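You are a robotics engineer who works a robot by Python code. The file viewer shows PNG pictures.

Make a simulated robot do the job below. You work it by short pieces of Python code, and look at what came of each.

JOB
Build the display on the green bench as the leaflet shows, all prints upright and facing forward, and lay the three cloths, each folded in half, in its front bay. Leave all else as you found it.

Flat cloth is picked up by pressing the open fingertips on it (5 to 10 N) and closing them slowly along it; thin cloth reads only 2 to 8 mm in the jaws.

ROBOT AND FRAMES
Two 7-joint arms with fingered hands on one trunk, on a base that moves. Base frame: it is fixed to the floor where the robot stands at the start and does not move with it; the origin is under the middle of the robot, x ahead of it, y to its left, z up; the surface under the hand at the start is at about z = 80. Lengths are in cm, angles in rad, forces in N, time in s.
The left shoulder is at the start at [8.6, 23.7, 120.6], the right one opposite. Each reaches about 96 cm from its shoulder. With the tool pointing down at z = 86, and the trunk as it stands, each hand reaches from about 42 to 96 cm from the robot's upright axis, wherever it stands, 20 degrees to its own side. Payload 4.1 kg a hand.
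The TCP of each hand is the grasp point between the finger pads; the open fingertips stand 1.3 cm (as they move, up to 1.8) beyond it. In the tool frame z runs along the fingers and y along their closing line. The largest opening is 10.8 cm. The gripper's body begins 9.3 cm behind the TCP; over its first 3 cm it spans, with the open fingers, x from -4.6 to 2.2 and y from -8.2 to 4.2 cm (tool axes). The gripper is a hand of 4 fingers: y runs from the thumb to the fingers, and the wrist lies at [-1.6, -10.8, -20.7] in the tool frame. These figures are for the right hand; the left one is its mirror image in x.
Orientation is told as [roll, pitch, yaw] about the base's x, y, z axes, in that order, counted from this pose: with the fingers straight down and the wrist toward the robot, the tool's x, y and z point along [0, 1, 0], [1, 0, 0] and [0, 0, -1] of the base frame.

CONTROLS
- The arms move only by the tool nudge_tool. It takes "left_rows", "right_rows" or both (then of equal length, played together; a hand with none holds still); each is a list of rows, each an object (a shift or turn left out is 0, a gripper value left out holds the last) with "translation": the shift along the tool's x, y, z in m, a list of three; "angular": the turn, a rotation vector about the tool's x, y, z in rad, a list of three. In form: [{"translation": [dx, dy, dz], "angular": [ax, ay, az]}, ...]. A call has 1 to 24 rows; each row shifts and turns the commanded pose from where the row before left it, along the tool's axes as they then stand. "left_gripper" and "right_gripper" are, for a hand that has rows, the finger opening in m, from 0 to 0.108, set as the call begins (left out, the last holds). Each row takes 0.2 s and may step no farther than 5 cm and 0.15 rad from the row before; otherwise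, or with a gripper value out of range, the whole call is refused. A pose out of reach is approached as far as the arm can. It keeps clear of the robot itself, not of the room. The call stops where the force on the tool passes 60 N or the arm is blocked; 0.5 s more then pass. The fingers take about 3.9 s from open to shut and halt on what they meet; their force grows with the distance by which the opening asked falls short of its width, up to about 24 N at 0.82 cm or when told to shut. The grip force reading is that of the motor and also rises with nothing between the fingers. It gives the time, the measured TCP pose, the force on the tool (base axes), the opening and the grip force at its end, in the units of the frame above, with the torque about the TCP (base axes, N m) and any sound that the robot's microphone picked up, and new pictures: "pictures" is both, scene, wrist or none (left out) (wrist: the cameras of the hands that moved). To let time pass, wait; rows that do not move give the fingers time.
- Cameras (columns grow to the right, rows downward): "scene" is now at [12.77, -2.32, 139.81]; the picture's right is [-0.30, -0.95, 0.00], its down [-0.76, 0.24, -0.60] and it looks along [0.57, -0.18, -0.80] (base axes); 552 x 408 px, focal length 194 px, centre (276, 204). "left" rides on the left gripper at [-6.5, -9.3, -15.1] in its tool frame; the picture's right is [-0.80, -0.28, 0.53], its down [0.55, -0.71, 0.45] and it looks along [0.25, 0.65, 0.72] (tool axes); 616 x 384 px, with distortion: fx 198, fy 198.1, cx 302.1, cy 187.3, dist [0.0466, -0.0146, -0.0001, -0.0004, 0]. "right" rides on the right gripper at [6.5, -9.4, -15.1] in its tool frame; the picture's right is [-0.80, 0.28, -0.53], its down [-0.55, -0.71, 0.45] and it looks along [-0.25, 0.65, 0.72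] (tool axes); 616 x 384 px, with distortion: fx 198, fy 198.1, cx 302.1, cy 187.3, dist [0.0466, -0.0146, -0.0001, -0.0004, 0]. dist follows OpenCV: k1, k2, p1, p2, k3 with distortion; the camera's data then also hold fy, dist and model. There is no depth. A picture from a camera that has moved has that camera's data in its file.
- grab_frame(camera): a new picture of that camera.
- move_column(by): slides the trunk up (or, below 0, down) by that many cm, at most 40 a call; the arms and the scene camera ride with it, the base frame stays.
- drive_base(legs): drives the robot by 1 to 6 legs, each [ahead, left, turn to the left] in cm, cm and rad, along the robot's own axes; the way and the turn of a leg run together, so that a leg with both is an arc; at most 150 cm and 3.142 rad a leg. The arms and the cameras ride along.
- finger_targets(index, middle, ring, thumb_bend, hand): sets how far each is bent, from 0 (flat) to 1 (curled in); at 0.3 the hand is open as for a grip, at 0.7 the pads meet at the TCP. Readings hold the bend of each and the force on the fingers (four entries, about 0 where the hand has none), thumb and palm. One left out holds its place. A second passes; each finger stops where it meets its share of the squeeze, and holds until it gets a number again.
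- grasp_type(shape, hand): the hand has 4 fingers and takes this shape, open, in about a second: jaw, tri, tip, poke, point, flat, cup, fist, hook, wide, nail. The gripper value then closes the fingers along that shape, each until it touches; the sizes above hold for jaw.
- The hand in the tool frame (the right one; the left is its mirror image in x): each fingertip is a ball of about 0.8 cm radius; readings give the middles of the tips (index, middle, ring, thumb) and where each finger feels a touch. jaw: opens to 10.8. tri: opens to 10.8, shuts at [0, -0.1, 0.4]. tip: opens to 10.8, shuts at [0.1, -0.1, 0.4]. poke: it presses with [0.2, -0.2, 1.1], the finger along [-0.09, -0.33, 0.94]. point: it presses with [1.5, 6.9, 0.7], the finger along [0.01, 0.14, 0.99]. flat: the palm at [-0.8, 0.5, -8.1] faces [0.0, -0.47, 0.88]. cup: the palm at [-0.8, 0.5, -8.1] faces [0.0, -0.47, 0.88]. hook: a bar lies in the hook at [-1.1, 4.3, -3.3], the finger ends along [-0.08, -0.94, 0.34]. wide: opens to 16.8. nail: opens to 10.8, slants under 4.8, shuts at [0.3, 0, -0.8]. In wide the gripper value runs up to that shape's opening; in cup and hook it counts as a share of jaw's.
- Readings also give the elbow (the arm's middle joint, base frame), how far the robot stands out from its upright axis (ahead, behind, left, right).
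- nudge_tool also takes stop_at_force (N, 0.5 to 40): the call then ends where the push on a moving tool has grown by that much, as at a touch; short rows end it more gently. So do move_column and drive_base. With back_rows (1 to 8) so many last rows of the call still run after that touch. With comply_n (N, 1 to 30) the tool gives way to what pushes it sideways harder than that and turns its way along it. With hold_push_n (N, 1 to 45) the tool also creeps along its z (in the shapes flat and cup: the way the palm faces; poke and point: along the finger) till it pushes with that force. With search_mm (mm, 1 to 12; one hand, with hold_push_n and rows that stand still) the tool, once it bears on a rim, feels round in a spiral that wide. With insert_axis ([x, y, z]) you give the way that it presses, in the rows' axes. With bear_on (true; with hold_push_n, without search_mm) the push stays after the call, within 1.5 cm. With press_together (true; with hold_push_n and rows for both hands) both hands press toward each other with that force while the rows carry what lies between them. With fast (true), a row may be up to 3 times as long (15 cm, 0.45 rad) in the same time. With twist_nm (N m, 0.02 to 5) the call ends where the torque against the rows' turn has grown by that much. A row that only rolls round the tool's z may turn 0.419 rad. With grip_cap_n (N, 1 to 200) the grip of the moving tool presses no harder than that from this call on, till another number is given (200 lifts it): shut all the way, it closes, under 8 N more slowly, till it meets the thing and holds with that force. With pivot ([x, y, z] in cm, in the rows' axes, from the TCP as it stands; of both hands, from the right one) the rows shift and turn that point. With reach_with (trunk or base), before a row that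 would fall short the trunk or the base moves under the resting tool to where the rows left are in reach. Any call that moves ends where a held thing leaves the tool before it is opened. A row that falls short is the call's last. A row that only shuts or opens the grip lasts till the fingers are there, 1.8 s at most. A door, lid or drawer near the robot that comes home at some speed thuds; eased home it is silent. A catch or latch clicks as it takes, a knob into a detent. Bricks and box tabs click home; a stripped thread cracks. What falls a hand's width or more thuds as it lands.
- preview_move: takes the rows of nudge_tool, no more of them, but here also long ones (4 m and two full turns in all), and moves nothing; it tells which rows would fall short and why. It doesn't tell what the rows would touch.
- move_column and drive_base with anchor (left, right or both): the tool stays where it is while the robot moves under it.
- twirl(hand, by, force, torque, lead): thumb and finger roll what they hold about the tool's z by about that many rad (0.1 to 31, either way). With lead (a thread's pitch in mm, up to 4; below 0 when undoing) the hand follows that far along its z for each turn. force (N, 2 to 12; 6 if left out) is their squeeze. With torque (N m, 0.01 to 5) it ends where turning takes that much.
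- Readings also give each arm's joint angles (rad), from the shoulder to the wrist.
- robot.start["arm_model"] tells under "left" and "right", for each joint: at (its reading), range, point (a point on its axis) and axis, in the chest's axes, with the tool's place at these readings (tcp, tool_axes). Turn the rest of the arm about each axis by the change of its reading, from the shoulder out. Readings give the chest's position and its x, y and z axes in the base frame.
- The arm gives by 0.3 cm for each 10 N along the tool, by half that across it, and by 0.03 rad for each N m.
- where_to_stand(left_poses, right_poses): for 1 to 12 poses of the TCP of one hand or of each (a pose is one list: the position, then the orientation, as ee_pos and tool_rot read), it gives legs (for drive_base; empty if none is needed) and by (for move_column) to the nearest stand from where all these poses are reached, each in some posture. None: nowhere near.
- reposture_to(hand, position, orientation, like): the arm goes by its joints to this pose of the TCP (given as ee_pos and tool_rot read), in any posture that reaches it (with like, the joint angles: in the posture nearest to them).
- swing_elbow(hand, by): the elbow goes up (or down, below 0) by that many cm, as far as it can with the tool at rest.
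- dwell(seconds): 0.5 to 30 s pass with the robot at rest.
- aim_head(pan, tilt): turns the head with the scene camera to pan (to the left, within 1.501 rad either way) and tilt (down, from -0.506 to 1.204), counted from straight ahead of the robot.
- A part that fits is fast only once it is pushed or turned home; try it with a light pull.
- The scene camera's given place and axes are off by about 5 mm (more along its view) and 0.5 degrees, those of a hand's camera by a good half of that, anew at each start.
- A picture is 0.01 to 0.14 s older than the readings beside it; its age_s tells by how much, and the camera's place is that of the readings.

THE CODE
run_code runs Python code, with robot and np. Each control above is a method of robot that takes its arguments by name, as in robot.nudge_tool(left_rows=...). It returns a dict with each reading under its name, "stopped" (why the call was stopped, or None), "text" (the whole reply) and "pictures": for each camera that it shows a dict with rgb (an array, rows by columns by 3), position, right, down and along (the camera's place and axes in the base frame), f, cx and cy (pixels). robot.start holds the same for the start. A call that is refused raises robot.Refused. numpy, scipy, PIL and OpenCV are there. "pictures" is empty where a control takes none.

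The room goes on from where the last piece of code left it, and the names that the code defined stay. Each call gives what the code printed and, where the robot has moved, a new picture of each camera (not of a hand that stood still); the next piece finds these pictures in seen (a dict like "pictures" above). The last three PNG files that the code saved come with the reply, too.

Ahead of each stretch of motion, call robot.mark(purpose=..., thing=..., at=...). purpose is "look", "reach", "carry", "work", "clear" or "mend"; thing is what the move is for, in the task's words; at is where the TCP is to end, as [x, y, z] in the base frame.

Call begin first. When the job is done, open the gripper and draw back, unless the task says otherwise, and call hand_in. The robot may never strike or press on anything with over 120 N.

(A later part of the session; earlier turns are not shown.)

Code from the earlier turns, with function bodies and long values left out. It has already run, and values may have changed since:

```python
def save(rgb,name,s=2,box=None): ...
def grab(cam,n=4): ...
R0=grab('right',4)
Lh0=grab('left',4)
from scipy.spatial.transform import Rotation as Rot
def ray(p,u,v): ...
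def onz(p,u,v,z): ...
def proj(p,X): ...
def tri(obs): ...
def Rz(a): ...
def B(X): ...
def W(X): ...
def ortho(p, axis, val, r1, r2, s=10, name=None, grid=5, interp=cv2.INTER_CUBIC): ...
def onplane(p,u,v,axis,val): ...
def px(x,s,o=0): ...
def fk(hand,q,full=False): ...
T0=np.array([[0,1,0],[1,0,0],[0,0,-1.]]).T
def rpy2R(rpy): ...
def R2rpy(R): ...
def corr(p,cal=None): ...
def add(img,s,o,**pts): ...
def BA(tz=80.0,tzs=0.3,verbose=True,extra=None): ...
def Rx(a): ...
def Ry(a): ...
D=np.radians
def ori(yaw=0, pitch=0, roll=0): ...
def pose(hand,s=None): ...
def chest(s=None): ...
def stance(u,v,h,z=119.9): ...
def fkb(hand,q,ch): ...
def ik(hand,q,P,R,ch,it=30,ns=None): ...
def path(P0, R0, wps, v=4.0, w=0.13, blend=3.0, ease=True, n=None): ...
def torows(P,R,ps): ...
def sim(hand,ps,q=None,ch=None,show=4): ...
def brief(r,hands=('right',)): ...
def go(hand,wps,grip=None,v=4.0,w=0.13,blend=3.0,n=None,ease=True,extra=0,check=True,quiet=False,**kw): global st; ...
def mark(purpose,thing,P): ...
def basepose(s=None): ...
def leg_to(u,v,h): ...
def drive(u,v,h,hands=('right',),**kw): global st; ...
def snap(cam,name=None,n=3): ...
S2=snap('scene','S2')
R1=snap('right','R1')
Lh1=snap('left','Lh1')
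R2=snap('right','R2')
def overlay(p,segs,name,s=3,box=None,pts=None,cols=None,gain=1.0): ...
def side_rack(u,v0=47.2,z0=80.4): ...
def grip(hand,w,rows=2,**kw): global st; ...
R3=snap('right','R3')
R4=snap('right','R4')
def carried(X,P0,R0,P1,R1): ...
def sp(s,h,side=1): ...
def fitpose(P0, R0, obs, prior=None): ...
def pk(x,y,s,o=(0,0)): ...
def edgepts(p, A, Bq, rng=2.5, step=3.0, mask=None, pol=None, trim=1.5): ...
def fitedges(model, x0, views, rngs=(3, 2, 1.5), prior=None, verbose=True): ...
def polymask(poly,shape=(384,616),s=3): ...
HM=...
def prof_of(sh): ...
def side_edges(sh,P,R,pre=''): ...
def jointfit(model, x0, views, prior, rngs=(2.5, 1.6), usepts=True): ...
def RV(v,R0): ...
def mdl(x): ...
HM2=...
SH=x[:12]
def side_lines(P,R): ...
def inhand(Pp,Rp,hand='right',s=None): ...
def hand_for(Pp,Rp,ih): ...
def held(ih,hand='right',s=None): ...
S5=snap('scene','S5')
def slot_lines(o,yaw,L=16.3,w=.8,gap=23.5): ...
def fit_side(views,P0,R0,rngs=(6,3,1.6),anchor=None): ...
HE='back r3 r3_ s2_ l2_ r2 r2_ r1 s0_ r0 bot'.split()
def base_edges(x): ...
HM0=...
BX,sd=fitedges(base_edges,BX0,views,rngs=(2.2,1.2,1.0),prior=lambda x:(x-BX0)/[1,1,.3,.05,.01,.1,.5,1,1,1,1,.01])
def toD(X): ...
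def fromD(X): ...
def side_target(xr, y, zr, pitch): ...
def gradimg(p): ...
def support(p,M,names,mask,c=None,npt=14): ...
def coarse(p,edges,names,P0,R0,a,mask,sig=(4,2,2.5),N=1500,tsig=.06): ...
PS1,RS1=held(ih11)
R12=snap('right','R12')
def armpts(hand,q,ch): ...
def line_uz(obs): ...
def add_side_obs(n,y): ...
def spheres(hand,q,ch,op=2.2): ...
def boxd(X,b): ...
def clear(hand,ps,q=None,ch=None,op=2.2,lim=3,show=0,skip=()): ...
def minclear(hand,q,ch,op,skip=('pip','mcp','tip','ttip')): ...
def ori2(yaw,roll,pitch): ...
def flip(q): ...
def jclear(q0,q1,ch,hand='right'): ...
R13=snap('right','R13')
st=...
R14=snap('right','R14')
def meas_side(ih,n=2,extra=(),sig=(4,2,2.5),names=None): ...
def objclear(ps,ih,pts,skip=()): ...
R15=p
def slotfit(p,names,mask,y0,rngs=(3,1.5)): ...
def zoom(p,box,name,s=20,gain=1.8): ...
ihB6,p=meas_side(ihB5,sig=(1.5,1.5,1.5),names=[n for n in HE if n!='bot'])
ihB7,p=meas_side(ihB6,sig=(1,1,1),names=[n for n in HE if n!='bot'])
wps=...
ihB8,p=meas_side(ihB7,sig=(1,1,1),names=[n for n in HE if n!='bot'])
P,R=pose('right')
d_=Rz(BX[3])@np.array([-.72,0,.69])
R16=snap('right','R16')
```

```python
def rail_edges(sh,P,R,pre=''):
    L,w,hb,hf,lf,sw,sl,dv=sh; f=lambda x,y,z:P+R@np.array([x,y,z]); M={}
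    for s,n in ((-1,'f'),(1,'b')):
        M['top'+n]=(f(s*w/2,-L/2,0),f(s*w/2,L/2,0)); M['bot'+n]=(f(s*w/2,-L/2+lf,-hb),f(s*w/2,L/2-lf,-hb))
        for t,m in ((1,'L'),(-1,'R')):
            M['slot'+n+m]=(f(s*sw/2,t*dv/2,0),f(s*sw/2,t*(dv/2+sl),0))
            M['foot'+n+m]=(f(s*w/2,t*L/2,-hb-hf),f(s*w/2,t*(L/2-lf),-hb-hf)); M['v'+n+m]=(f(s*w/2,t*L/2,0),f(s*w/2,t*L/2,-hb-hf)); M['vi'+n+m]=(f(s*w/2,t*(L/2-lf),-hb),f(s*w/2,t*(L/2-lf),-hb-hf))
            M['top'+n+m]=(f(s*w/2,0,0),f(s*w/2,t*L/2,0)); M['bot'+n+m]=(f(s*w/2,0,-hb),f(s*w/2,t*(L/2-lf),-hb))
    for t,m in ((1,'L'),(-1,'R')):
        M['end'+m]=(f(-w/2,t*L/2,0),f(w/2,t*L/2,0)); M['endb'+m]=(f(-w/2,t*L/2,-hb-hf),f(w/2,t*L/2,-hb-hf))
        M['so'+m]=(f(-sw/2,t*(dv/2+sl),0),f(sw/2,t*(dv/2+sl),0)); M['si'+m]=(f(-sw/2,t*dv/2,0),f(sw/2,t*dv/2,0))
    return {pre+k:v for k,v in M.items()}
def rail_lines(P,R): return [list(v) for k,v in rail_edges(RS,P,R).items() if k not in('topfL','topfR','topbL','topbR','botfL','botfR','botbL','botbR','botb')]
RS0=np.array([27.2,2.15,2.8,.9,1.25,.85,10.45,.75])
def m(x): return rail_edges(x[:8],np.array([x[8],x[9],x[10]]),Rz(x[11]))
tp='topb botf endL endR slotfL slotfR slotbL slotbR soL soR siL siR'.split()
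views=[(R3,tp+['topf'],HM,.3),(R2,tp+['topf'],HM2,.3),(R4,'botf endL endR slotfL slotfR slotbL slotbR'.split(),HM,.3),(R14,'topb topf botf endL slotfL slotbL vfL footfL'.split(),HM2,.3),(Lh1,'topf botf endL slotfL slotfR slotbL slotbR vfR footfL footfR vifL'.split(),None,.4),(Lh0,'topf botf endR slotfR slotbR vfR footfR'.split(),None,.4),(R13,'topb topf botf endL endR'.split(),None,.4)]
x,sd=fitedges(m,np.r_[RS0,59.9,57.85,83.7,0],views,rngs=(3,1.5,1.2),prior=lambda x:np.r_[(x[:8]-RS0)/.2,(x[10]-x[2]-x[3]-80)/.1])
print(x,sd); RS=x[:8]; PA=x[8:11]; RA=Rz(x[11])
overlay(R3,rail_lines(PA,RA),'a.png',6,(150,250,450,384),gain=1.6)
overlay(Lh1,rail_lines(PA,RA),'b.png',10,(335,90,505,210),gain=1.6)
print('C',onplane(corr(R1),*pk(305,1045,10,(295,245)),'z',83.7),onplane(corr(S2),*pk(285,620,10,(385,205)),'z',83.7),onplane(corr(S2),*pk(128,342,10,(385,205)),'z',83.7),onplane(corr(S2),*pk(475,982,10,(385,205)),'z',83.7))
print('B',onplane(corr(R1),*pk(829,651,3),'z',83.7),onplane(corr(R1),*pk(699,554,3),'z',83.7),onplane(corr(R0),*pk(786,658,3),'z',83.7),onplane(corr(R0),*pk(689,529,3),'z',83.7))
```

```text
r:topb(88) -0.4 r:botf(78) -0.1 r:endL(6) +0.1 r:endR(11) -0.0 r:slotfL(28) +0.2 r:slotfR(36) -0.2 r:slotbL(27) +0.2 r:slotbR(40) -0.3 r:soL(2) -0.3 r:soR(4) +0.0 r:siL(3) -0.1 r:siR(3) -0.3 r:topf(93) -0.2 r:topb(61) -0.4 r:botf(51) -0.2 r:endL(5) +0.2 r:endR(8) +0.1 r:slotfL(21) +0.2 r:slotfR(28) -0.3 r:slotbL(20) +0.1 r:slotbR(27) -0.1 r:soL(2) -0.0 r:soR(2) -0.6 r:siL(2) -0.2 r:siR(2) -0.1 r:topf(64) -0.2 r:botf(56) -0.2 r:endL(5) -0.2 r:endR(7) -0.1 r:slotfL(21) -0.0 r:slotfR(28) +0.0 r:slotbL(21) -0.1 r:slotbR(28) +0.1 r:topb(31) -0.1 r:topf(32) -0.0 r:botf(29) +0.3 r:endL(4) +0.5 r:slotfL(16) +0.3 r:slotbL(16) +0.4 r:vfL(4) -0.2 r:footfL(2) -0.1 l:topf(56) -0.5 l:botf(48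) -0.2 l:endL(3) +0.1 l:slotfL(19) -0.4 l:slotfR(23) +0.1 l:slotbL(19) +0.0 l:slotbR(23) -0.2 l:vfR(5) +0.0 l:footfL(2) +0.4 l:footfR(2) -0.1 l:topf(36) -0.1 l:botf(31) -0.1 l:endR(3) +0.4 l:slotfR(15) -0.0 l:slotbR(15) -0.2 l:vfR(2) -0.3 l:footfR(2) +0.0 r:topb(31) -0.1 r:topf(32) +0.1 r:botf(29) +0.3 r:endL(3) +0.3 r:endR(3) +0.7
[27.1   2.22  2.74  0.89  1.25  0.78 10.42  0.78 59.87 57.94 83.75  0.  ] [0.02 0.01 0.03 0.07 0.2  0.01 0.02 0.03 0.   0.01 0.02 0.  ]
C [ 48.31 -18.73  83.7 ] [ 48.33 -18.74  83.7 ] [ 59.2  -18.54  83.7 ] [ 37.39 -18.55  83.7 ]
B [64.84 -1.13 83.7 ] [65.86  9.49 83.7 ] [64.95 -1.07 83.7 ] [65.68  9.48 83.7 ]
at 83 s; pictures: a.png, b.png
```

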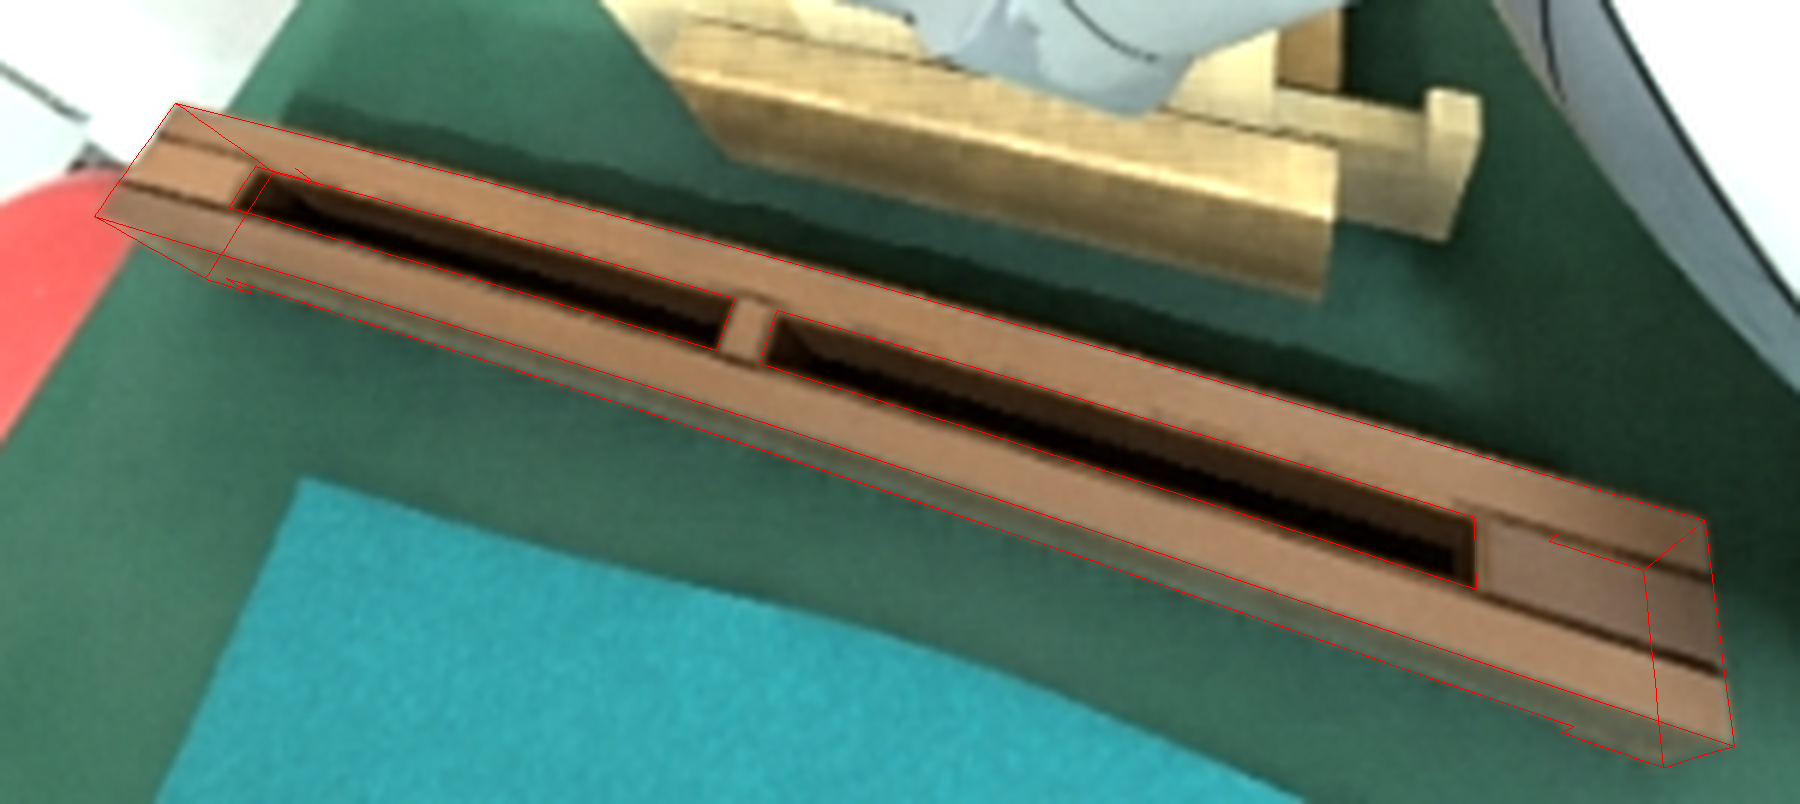

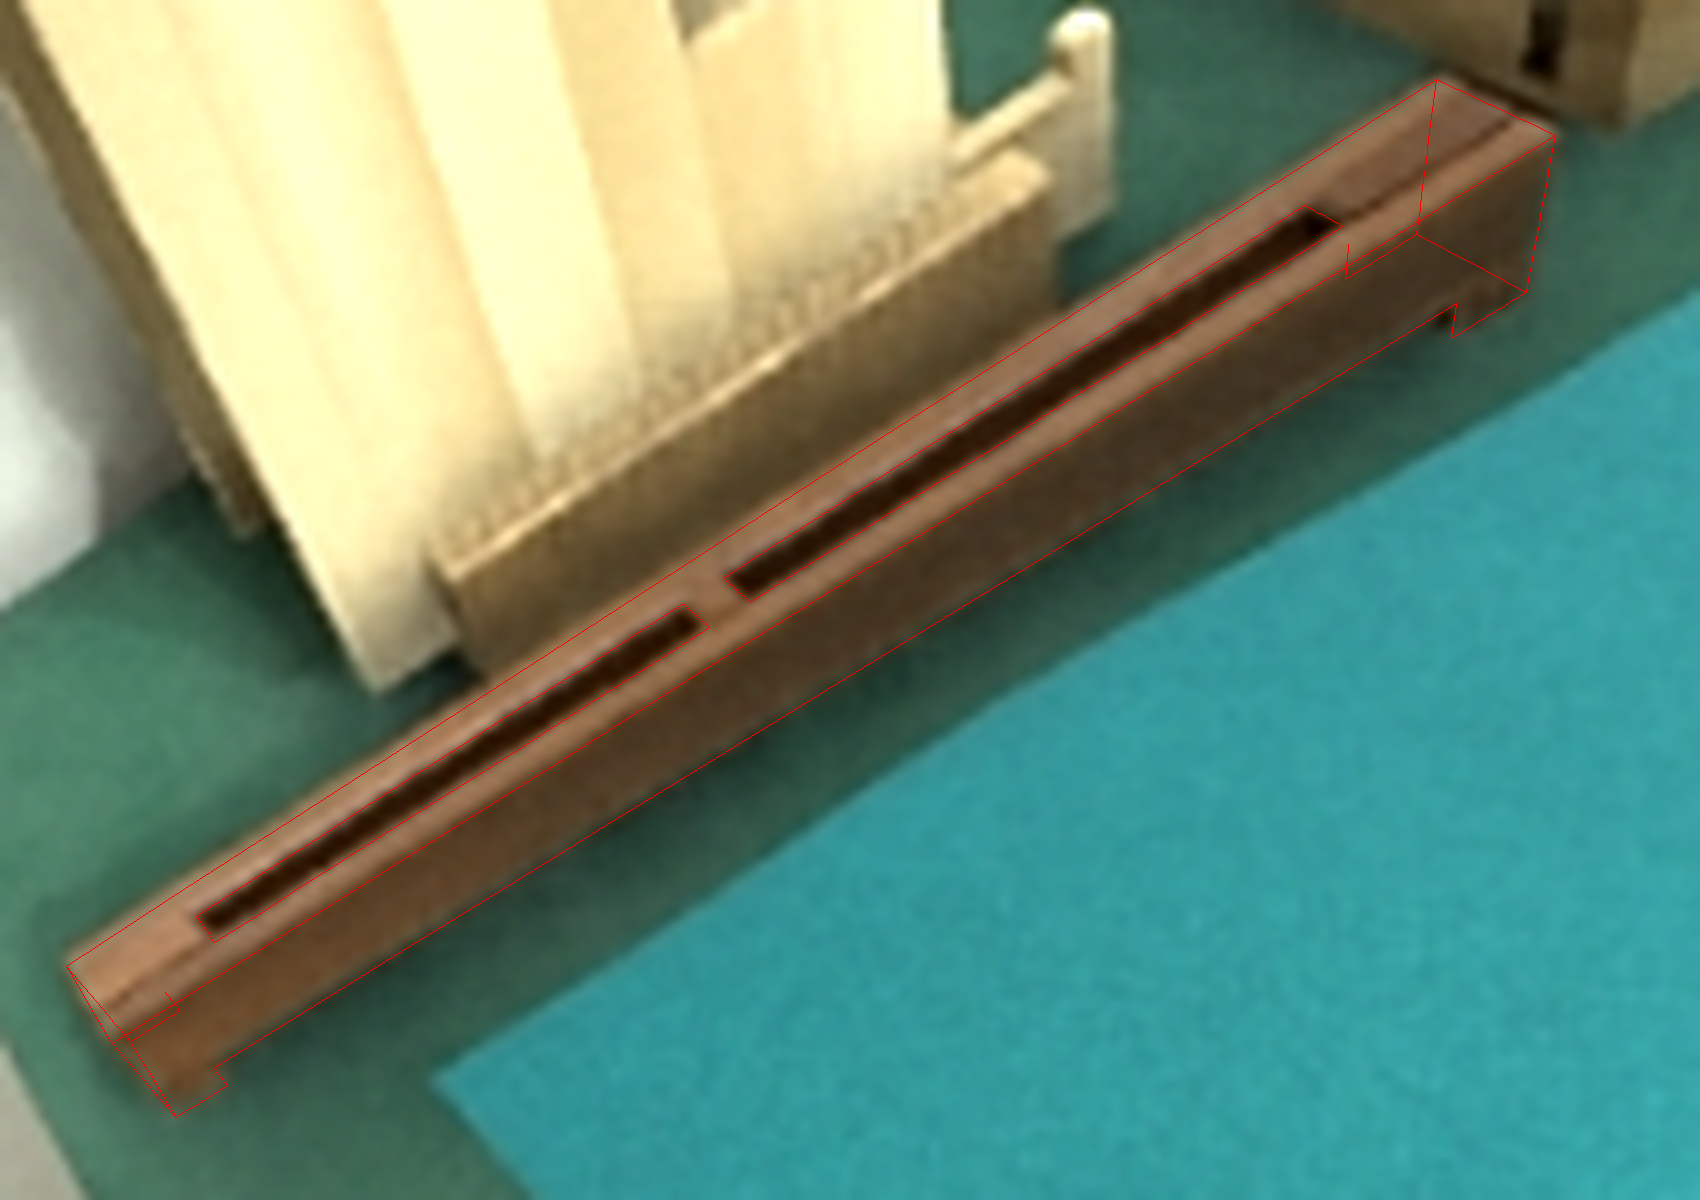

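```python
def fit_rail(views,P0,R0,rngs=(3,1.6,1.2),free=(.3,.3,.3,.05,.05,.05),verbose=True):
    x,sd=fitedges(lambda x:rail_edges(RS,P0+x[:3],RV(x[3:],R0)),np.zeros(6),views,rngs,prior=lambda x:x/np.array(free),verbose=verbose)
    if verbose: print('d',x[:3],np.degrees(x[3:]),'sd',sd[:3],np.degrees(sd[3:]))
    return P0+x[:3],RV(x[3:],R0)
flat=(.5,.5,.01,.0005,.0005,.05)
PC,RC=fit_rail([(R1,'topf topb botb slotfL slotbL slotfR slotbR siL siR'.split(),HM0,.3),(R0,'topf topb botb slotfL slotbL endL'.split(),HM0,.3),(S5,'topf botb endL endR'.split(),None,.6),(S2,'topf botb endL endR'.split(),None,.6),(R16,'topf topb endL soL'.split(),HM2,.3)],np.array([48.3,-18.7,83.72]),Rz(D(-90)),free=flat)
PB,RBr=fit_rail([(R1,'topf topb botf slotfL slotbL slotfR slotbR siL siR endL'.split(),HM0,.3),(R0,'topf topb botf slotfL slotbL slotfR slotbR endL siL siR'.split(),HM0,.3),(S5,'topb botf endL endR'.split(),None,.6)],np.array([64.9,-1.1,83.72]),Rz(D(-4.7)),free=flat)
print(PC,np.degrees(np.arctan2(RC[1,0],RC[0,0])),PB,np.degrees(np.arctan2(RBr[1,0],RBr[0,0])))
SH[2]=.6
PS2,RS2=fit_side([(R16,'back r3 r3_ t0_ t1_ s2_ l2_ r2 r2_ s1_ s0_ l0_ r0'.split(),HM2,.3)],fromD([.1,23.62,-1.95]),Rz(BX[3]),anchor=np.array([8,0,1.]))
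print('L',toD(PS2),np.degrees(Rot.from_matrix(Rz(-BX[3])@RS2).as_rotvec()))
PS1b,RS1b=fit_side([(R16,'back r3 t0_ t1_ l2_ r2'.split(),HM2,.3),(R12,'back r3_ t0_ t1_ s2_ l2_ r2 r2_'.split(),HM2,.3),(R15,'t0_ t1_ r3'.split(),HM,.3)],PS1,RS1,anchor=np.array([8,0,1.]))
print('R',toD(PS1b),np.degrees(Rot.from_matrix(Rz(-BX[3])@RS1b).as_rotvec()))
overlay(R16,side_lines(PS2,RS2)+side_lines(PS1b,RS1b)+rail_lines(PC,RC),'a.png',4.5,(90,40,450,384),cols=[(255,0,0),(0,0,255)]*2+[(0,255,0)]*60)
Rc=RC@T0; GC=PC+[0,0,-1.0]
wps=[((50,-20,96),ori2(-90,22,0)),(GC+[0,0,6],Rc),(GC,Rc)]
clear('right',path(*pose('right'),wps,v=3),show=3,op=3.8);
```

```text
r:topf(29) -0.2 r:topb(28) -0.4 r:botb(29) +0.6 r:slotfL(17) +0.1 r:slotbL(17) +0.3 r:slotfR(10) -0.1 r:slotbR(9) -0.3 r:siL(1) -0.9 r:siR(2) -0.8 r:topf(24) -0.7 r:topb(23) -0.8 r:botb(24) +0.5 r:slotfL(24) -0.3 r:slotbL(23) -0.3 s:topf(6) +0.0 s:botb(16) -0.6 s:endL(2) +0.3 s:endR(2) -0.1 s:topf(23) +0.0 s:botb(4) +0.6 s:endL(2) -0.1 s:endR(2) -0.5 r:topf(1) +0.4 r:topb(29) +0.3 r:endL(8) +0.2 r:soL(3) -0.1
d [0.19 0.06 0.02] [ 0.02 -0.04  0.46] sd [0.02 0.02 0.02] [0.04 0.06 0.09]
r:topf(37) -0.2 r:topb(35) -0.4 r:botf(34) +0.0 r:slotfL(17) -0.0 r:slotbL(17) +0.3 r:slotfR(12) +0.1 r:slotbR(12) -0.2 r:endL(3) +0.1 r:topf(40) -0.2 r:topb(39) -0.4 r:botf(35) -0.1 r:slotfL(17) +0.2 r:slotbL(17) +0.5 r:slotfR(16) -0.2 r:slotbR(15) -0.2 r:endL(3) -0.1 r:siL(2) -0.2 r:siR(2) +0.2 s:topb(19) +1.0 s:botf(20) -0.3 s:endL(2) -0.3 s:endR(1) +0.0
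d [ 0.09 -0.03  0.  ] [-0.  -0.   0.6] sd [0.01 0.02 0.01] [0.03 0.03 0.07]
[ 48.49 -18.64  83.74] -89.5439158323932 [64.99 -1.13 83.72] -4.097951069701131
r:back(28) +0.1 r:r3(23) -0.3 r:r3_(4) +1.0 r:t0_(4) -0.4 r:t1_(3) +0.3 r:s2_(5) -0.2 r:l2_(4) +0.6 r:r2(2) +0.6 r:r2_(4) +0.4 r:s1_(1) -0.2 r:s0_(4) -0.3 r:l0_(2) +0.3 r:r0(4) -1.2
d [ 0.11  0.27 -0.11] [ 0.57 -0.35  1.99] sd [0.07 0.05 0.02] [0.2  0.23 0.16]
L [ 0.2  23.63 -2.11] [ 0.59 -0.3   1.99]
r:back(44) -0.2 r:r3(28) -0.1 r:t0_(4) -0.7 r:t1_(2) -0.3 r:l2_(3) +0.6 r:r2(7) +0.2 r:back(77) +0.0 r:r3_(53) +0.0 r:t0_(5) +0.1 r:t1_(3) +0.5 r:s2_(3) +0.2 r:l2_(4) +0.2 r:r2(14) -0.1 r:r2_(14) -0.0 r:t0_(5) -0.3 r:t1_(3) -0.4 r:r3(32) -0.0
d [ 0.1  -0.09 -0.03] [-0.4  -0.21  0.2 ] sd [0.05 0.04 0.01] [0.12 0.13 0.12]
R [ 0.23 -0.09 -1.98] [-0.25 -0.22  0.1 ]
2 [ 52.2 -23.3  97.4] [ 0.1   1.1  -0.33  2.42  0.16 -1.95  2.42] elb [ 15. -33. 102.] err 0.0
5 [ 49.5 -19.5  93.4] [ 0.51  1.41 -0.83  2.46  0.77 -1.95  2.74] elb [ 21. -35. 115.] err 0.0
8 [ 48.5 -18.6  85.7] [ 0.62  1.3  -1.04  2.31  0.86 -1.96  2.68] elb [ 25. -34. 112.] err 0.0
10 [ 48.5 -18.6  82.7] [ 0.59  1.26 -1.08  2.26  0.8  -1.92  2.68] elb [ 25. -33. 111.] err 0.0
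rows 11 ikerr 0.3 [(('tip', 'base'), (1.3, 10)), (('ttip', 'table'), (1.6, 10)), (('tip', 'table'), (1.6, 10)), (('pip', 'base'), (1.9, 10))]
at 83 s; pictures: a.png
```

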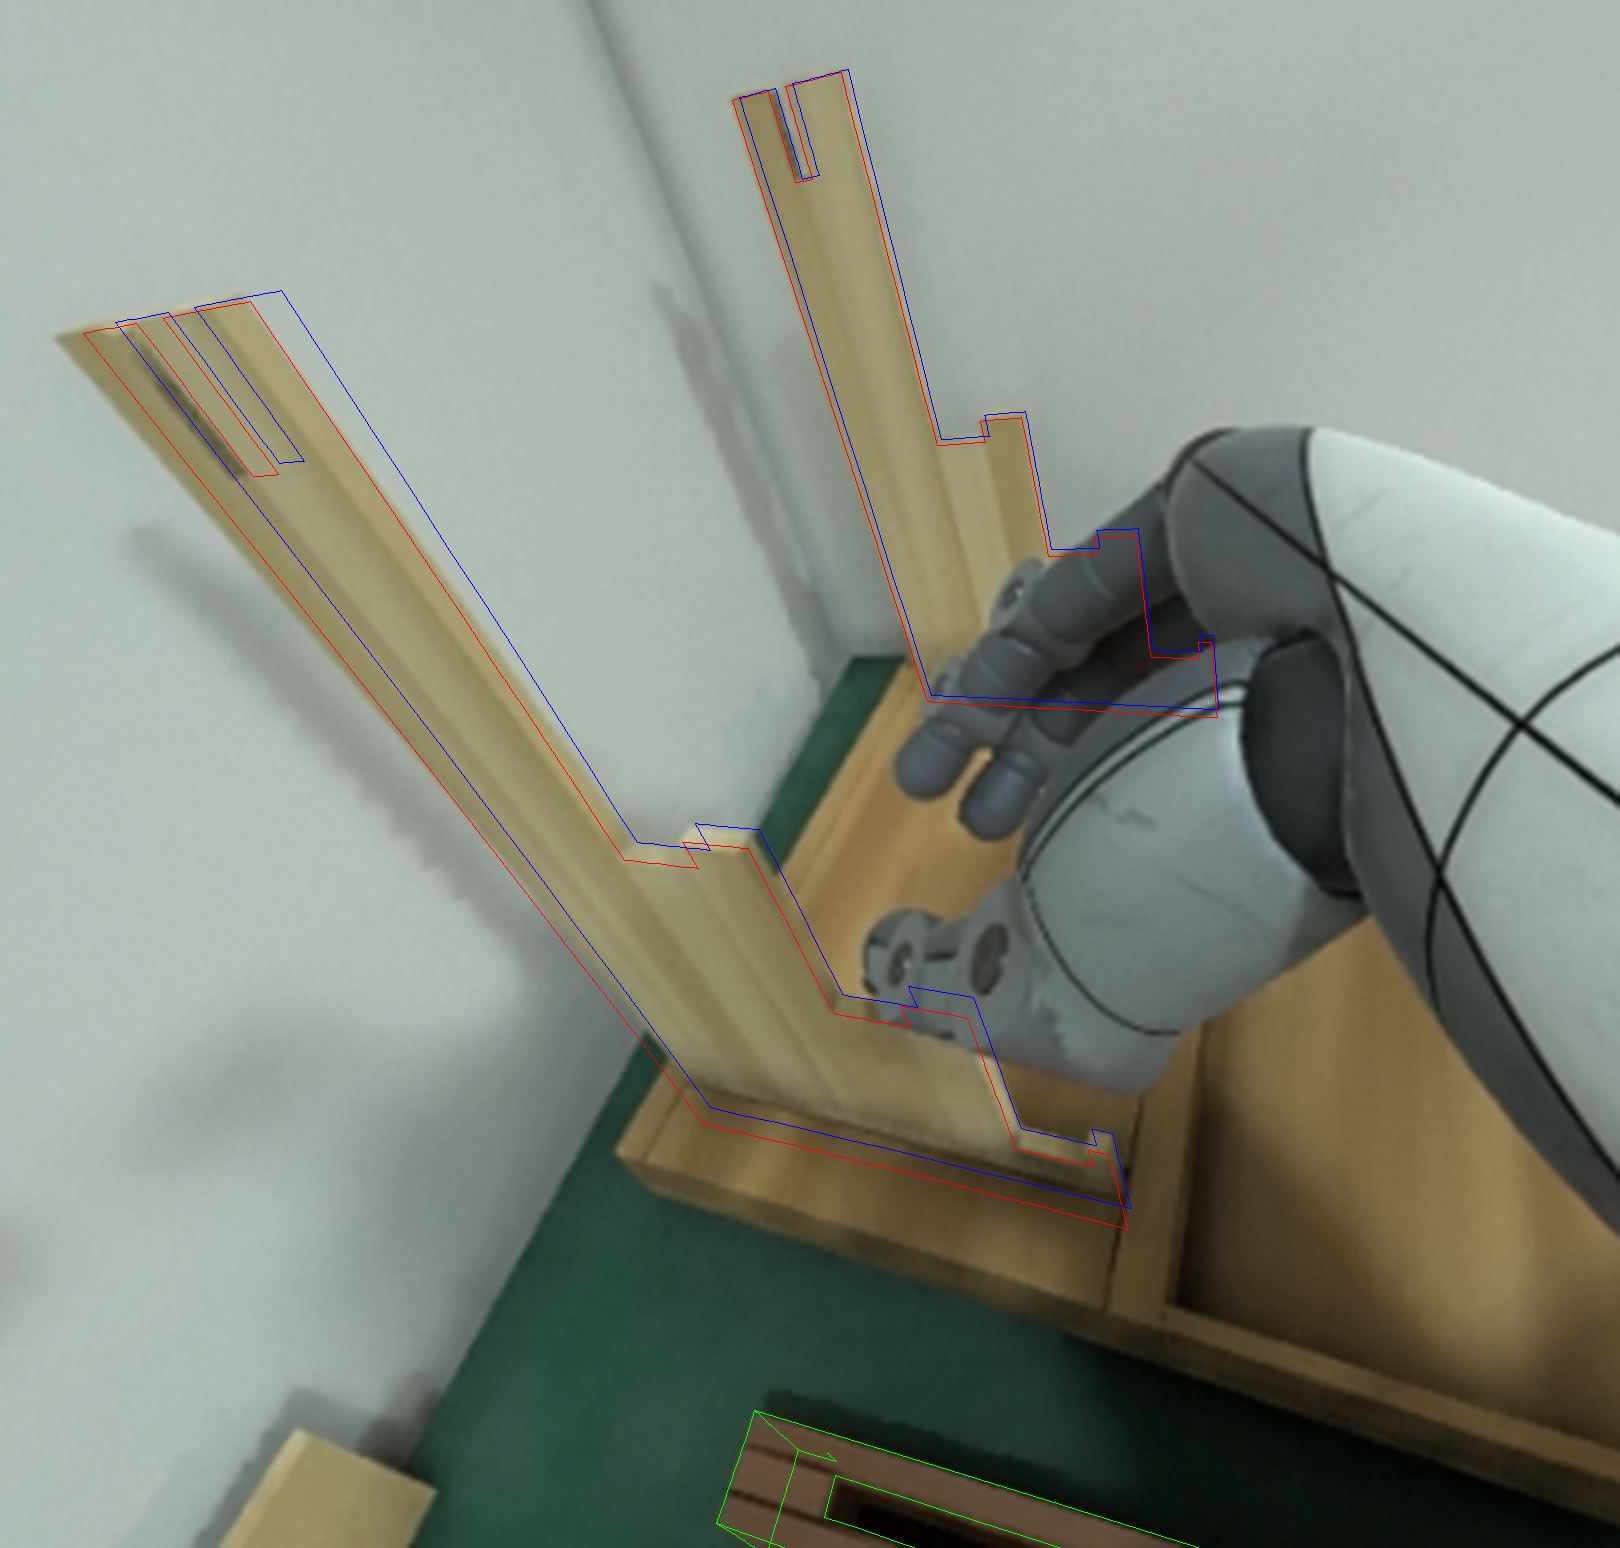

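```python
def fit_lean(views,y0,lean0=0,rngs=(3,1.6,1.2),verbose=True):
    def PR(x):
        R=Rz(BX[3])@Rx(x[0]); return fromD([.12+x[1],y0+x[2],-1.0+x[3]])-R@[0,0,.95],R
    best=max(np.arange(-4,4,.15),key=lambda a:sum(support(p,side_edges(SH,*PR([D(a),0,0,0])),[n for n in nm],mk) for p,nm,mk,_ in views))
    x,sd=fitedges(lambda x:side_edges(SH,*PR(x)),[D(best),0,0,0],views,rngs,prior=lambda x:[x[1]/.1,x[2]/.1,x[3]/.1],verbose=verbose)
    print('lean (+ = top to the right) %.2f'%np.degrees(x[0]),x[1:]); return PR(x)
PS2,RS2=fit_lean([(R16,'back r3 r3_ t0_ t1_ s2_ l2_ r2 r2_ s1_ s0_ l0_ r0'.split(),HM2,.3)],23.62)
PS1,RS1=fit_lean([(R16,'back r3 t0_ t1_ l2_ r2'.split(),HM2,.3),(R12,'back r3_ t0_ t1_ s2_ l2_ r2 r2_'.split(),HM2,.3)],0)
overlay(R16,side_lines(PS2,RS2)+side_lines(PS1,RS1),'a.png',6,(90,90,350,320),cols=[(255,0,0),(0,0,255)]*2)
```

```text
r:back(72) +0.0 r:r3(50) +0.0 r:r3_(49) +0.1 r:t0_(6) +0.2 r:t1_(3) +0.0 r:s2_(5) -0.2 r:l2_(3) -0.2 r:r2(9) +0.1 r:r2_(9) -0.1 r:s1_(1) -0.0 r:s0_(5) +0.1 r:l0_(2) +0.2 r:r0(2) -0.5
lean (+ = top to the right) -1.28 [ 0.1  -0.03 -0.02]
r:back(44) -0.2 r:r3(28) -0.1 r:t0_(4) -0.7 r:t1_(2) -0.4 r:l2_(3) +0.5 r:r2(7) +0.2 r:back(76) +0.0 r:r3_(53) -0.0 r:t0_(5) -0.1 r:t1_(3) +0.2 r:s2_(2) +0.3 r:l2_(4) +0.1 r:r2(14) -0.1 r:r2_(14) -0.0
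lean (+ = top to the right) -0.13 [ 0.03 -0.02  0.01]
at 83 s; pictures: a.png
```

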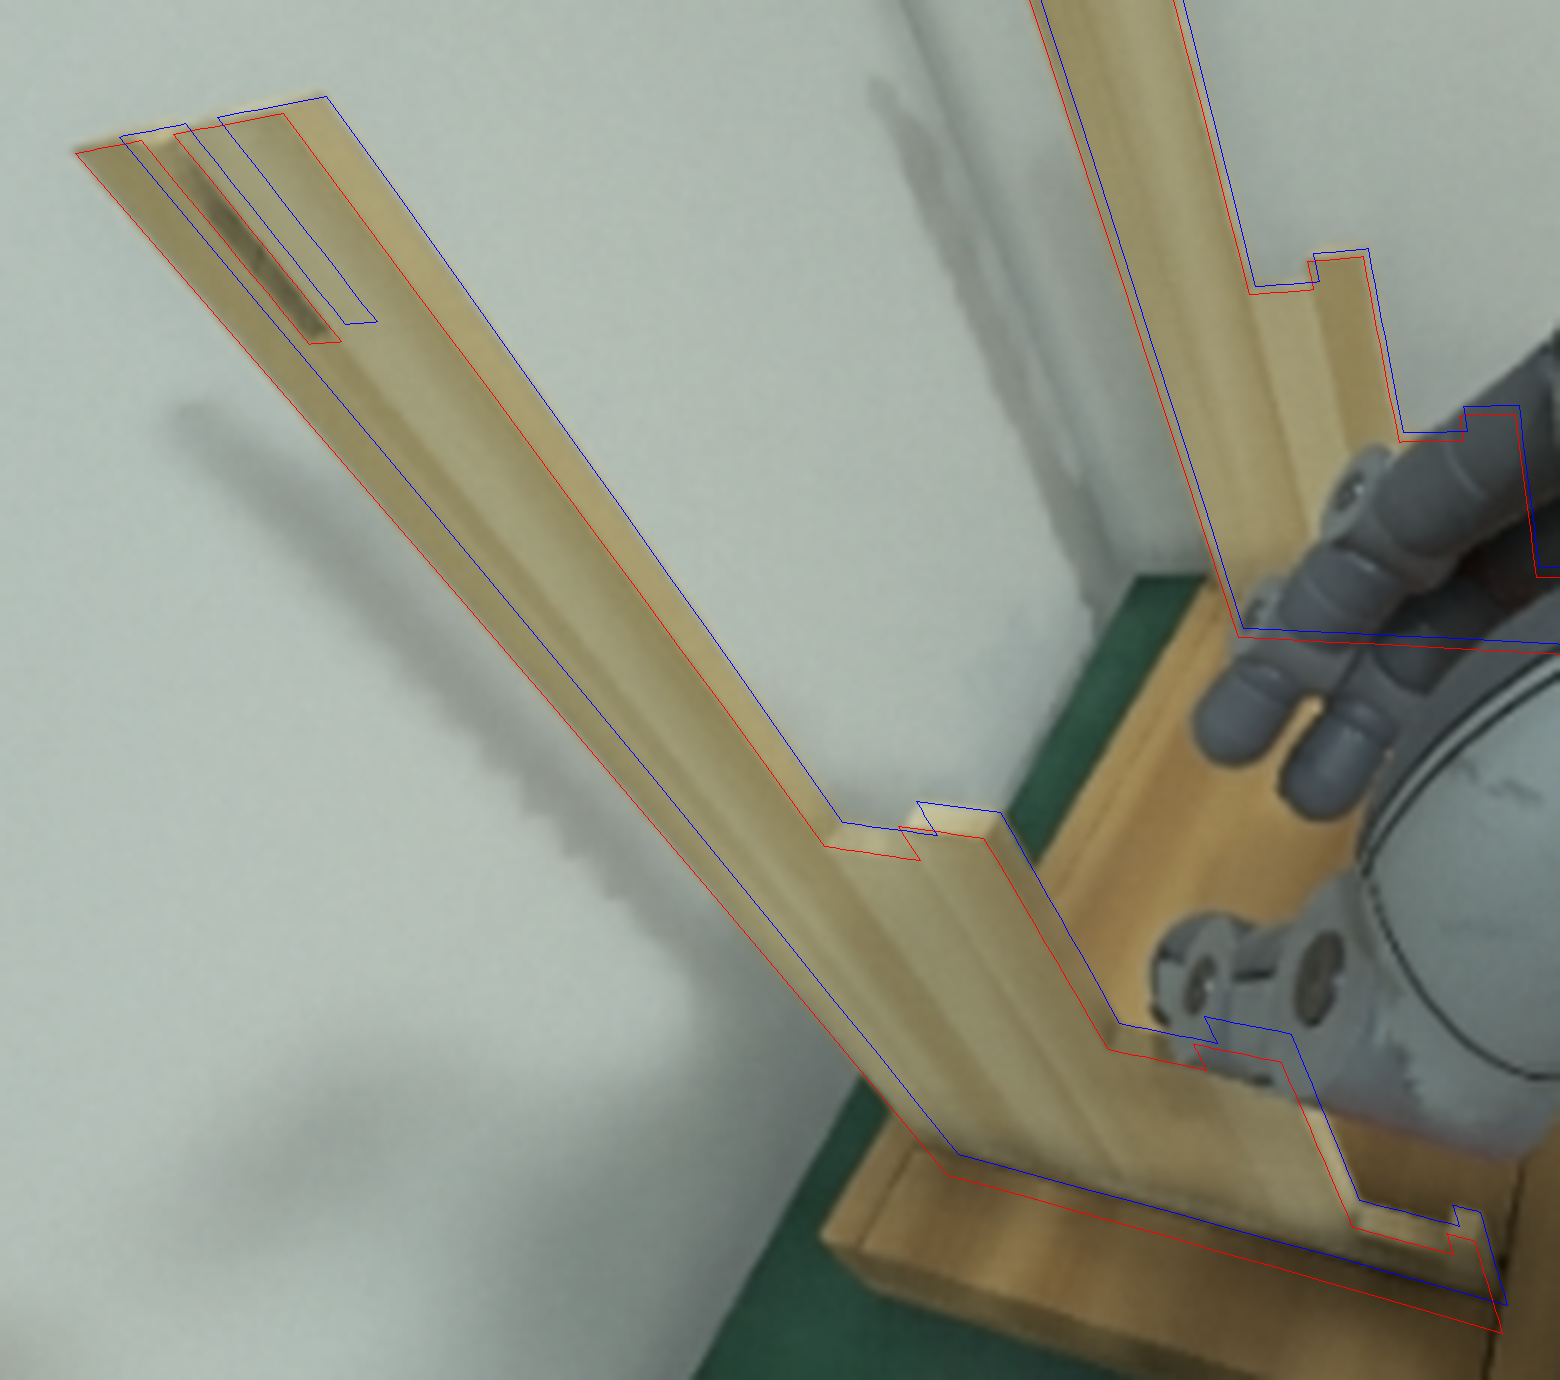

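```python
Rc=RC@ori2(0,5,0); GC=PC+[0,0,-1.0]
mark('reach','first rail',GC)
wps=[((50,-20.5,96),ori2(-90,26,0)),(GC+[0,0,5.5],Rc)]
go('right',wps,v=3,grip=3.8)
p=snap('right'); HMr=polymask([(830,760),(880,720),(930,700),(870,630),(865,600),(930,485),(1045,440),(1080,400),(1150,400),(1600,580),(1848,500),(1848,1152),(1530,1152),(1450,1020),(1300,900),(1175,735),(1060,815),(1035,860),(905,840),(835,830)])
RE='topf topb botf endL endR slotfL slotbL slotfR slotbR soL soR'.split()
PC,RC=fit_rail([(p,RE,HMr,.3)],PC,RC,free=flat); print(PC)
overlay(p,rail_lines(PC,RC),'a.png',4.5,(130,100,500,384),gain=1.4); print(st['right_fingertips'])
```

```text
t 84.8 stopped: None | base [10.88, 22.6, -0.35]
right P [ 48.49 -18.72  88.18] z_t [ 0.09 -0.   -1.  ] y_t [ 0.01 -1.    0.01] F [-1.2  0.7 -0.8] M [ 0.05 -0.2   0.16] w 3.85 gf 0.1
   q [0.506, 1.306, -0.883, 2.388, 0.791, -2.016, 2.683] elb [ 23. -34. 111.] ff [0.0, 0.1, 0.0, 0.0, 0.1, 0.0]
  > right joints allow a turn about the tool's z of: [0.175, -2.094]
r:topf(48) -0.4 r:topb(54) -0.4 r:botf(51) +0.0 r:endL(8) +0.1 r:endR(6) +0.0 r:slotfL(35) +0.3 r:slotbL(33) +0.5 r:slotfR(3) -0.1 r:slotbR(2) -0.2 r:soL(2) -0.1 r:soR(1) -0.5
d [-0.05  0.15 -0.  ] [ 0.   -0.    0.05] sd [0.01 0.01 0.01] [0.03 0.03 0.05]
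[ 48.44 -18.5   83.74]
[[0.82, 2.61, 0.42], [-1.03, 2.68, 0.29], [-2.67, 2.68, 0.04], [-0.2, -2.71, 0.23]]
at 85 s; pictures: scene, right, a.png
```

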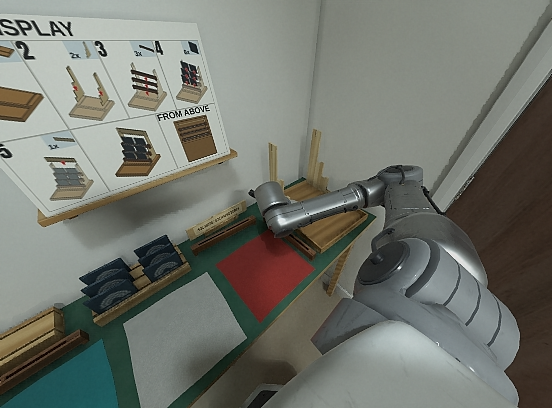

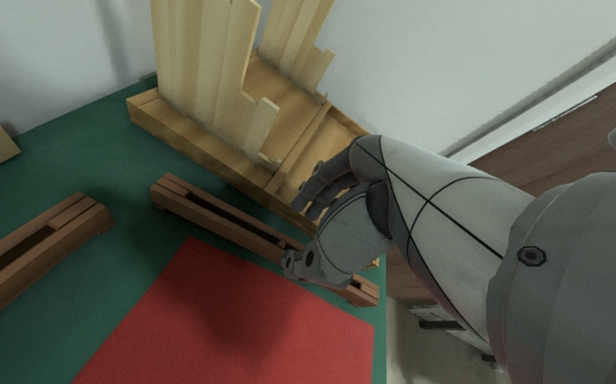

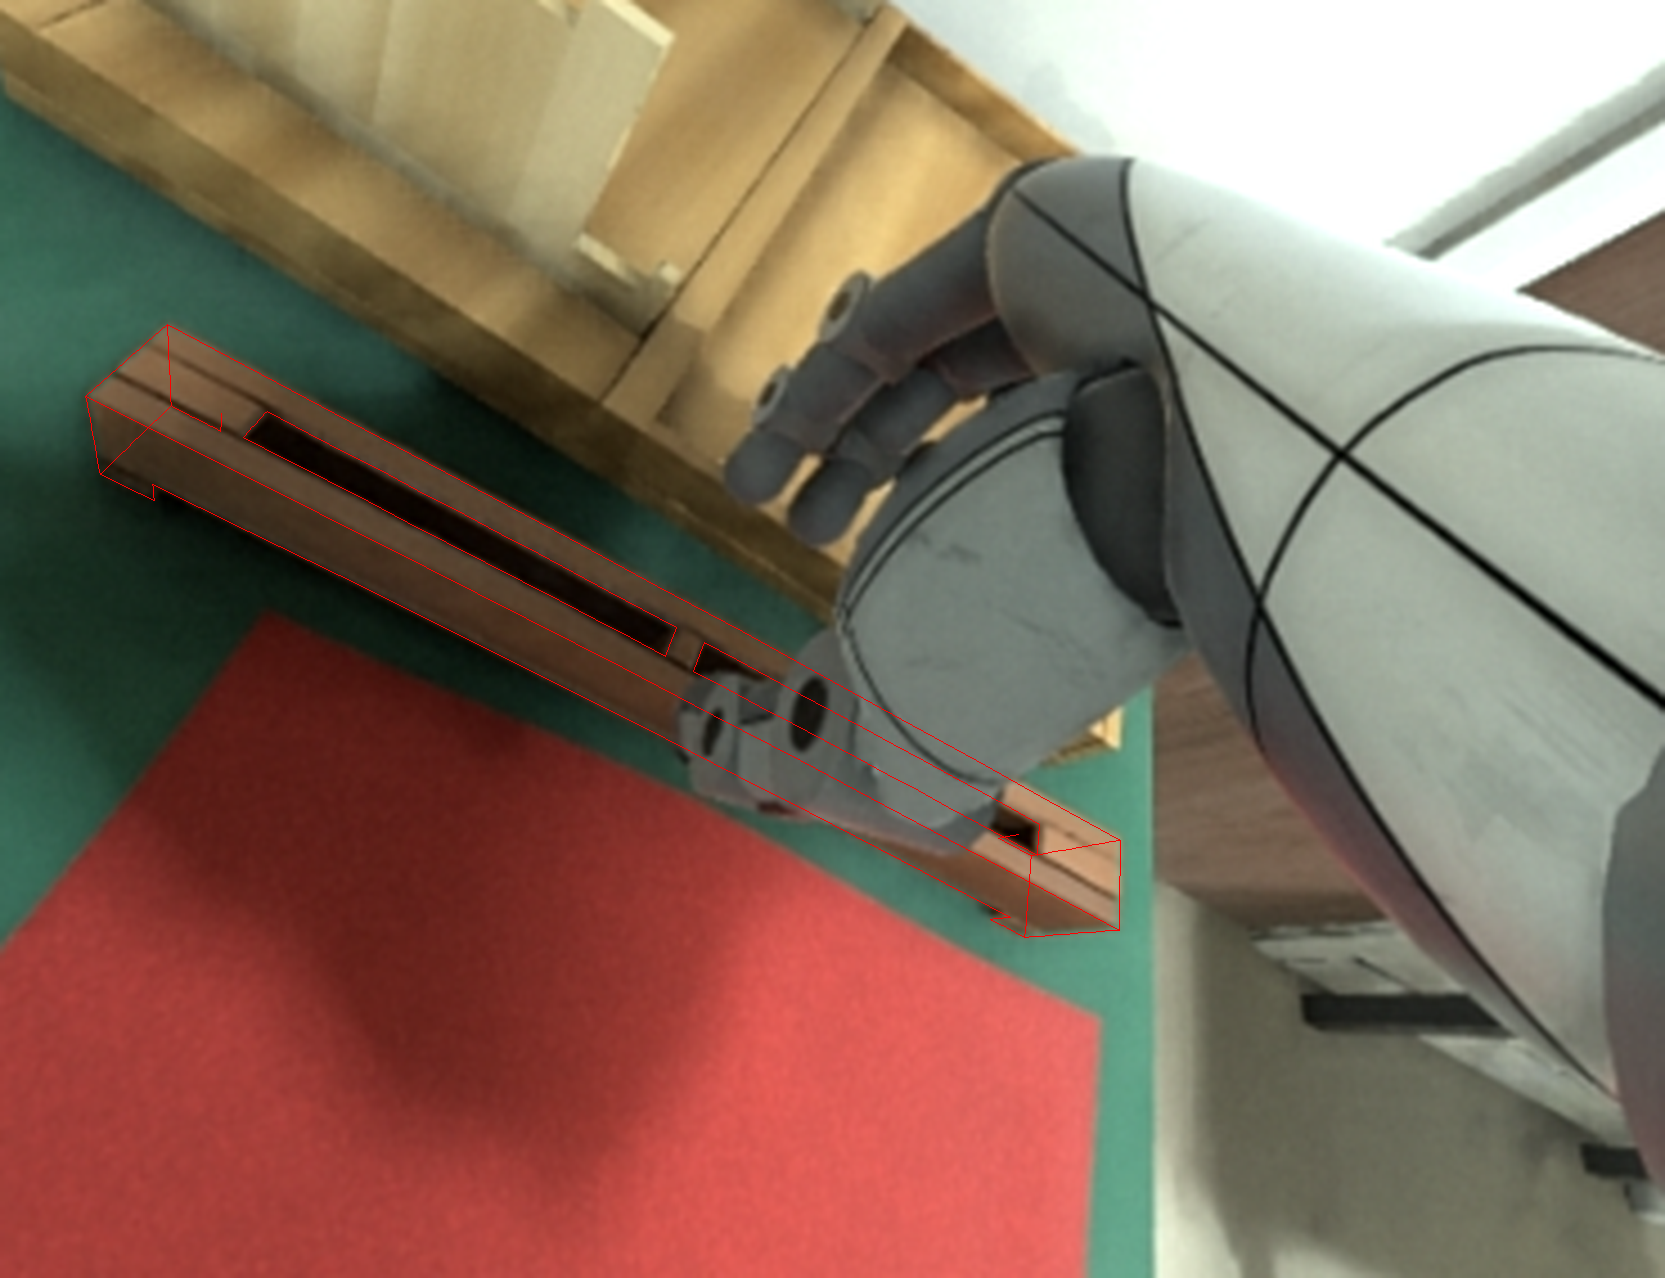

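```python
def grasp_at(G,R,w=0,cap=12,v=1.8):
    global st
    go('right',[(G,R)],v=v,quiet=True); grip('right',w,rows=2,grip_cap_n=cap); return st
GC=PC+[0.15,-.1,-1.05]
grasp_at(GC,Rc); ihr=inhand(PC,RC)
mark('carry','first rail',fromD([1.9,11.8,3.5]))
go('right',[(GC+[0,0,4],Rc),(GC+[-1.5,0,8],ori2(-84,5,3))],v=2,blend=1)
HMg=polymask([(843,735),(875,700),(935,680),(878,650),(880,610),(930,495),(1045,440),(1080,400),(1150,400),(1600,580),(1848,500),(1848,1152),(1530,1152),(1450,1020),(1300,900),(1175,735),(1055,800),(1025,835),(905,805),(850,785)])
def meas_rail(ih,n=2,sig=(2.5,2,2.5),names=None,extra=(),lines=()):
    p=snap('right',None,n); names=names or RE
    P_,R_=coarse(p,lambda P,R:rail_edges(RS,P,R),names,*held(ih),np.array([0,0,-1.3]),HMg,sig=sig,N=700)
    P_,R_=fit_rail([(p,names,HMg,.3)]+list(extra),P_,R_,rngs=(2,1.3),free=(.1,.1,.1,.05,.05,.05))
    e=[toD(P_+R_@[0,s*11.8,-RS[2]]) for s in (1,-1)]
    print('underside at sides L',e[0],'R',e[1],'rot',np.degrees(Rot.from_matrix(Rz(-BX[3])@R_).as_rotvec()),st['right_fingertips'])
    rl=rail_lines(P_,R_); overlay(p,rl+list(lines),'a.png',4.5,(90,50,490,384),gain=1.3,cols=[(255,0,0)]*len(rl)+[(0,0,255)]*20)
    return inhand(P_,R_),p
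ihr1,p=meas_rail(ihr); print(ihr1[0],np.degrees(Rot.from_matrix(ihr1[1]@ihr[1].T).as_rotvec()))
```

```text
t 88.7 stopped: None | base [10.88, 22.6, -0.35]
right P [ 48.67 -18.58  82.63] z_t [ 0.09  0.   -1.  ] y_t [ 0.01 -1.   -0.  ] F [-0.2 -0.2  1.9] M [0.4  0.07 0.06] w 1.85 gf 11.9
   q [0.449, 1.236, -0.955, 2.295, 0.656, -1.941, 2.676] elb [ 23. -33. 108.] ff [5.2, 2.8, 2.6, 0.0, 10.8, 0.1]
  > left_mean force: [1.45, -0.54, 0.61]
  > right_mean force: [0.13, -0.14, 1.64]
  > right_touch: [[0.91, 1.01, 0.41], [-0.9, 0.94, 0.39], [-2.73, 0.76, 0.08], [-0.06, -1.25, 0.3]]
  > right joints allow a turn about the tool's z of: [0.349, -6.283]
   tips [[0.83, 1.61, 0.42], [-0.97, 1.57, 0.36], [-2.71, 1.44, 0.07], [-0.11, -1.88, 0.32]]
t 90.6 stopped: None | base [10.88, 22.6, -0.35]
right P [ 47.1  -18.65  90.68] z_t [ 0.09 -0.04 -0.99] y_t [ 0.1  -0.99  0.05] F [-0.2  1.4 -0.7] M [-0.15 -0.01 -0.15] w 1.78 gf 12.2
   q [0.548, 1.386, -0.935, 2.484, 0.782, -2.007, 2.655] elb [ 23. -35. 114.] ff [5.4, 2.9, 2.5, 0.0, 10.8, 0.1]
  > right_touch: [[0.79, 0.93, 0.42], [-0.92, 0.88, 0.39], [-2.68, 0.85, 0.08], [-0.14, -1.09, 0.27]]
  > right joints allow a turn about the tool's z of: [0.175, -4.014]
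r:topf(55) -0.7 r:topb(40) -0.5 r:botf(59) -0.1 r:endL(6) +0.1 r:endR(6) -0.0 r:slotfL(41) +0.4 r:slotbL(36) +0.7 r:slotfR(16) -0.1 r:slotbR(12) -0.4 r:soL(2) -0.5
d [-0.    0.12  0.06] [ 4.57  0.75 -0.38] sd [0.05 0.01 0.02] [0.29 0.24 0.17]
underside at sides L [ 4.99 33.32  5.54] R [-18.43  30.39   5.84] rot [ -2.18  -1.27 -82.85] [[0.83, 1.61, 0.42], [-0.97, 1.57, 0.36], [-2.85, 1.4, 0.07], [-0.11, -1.88, 0.32]]
[-0.11 -0.46 -1.15] [ 0.35 -0.48  2.96]
at 91 s; pictures: scene, right, a.png
```

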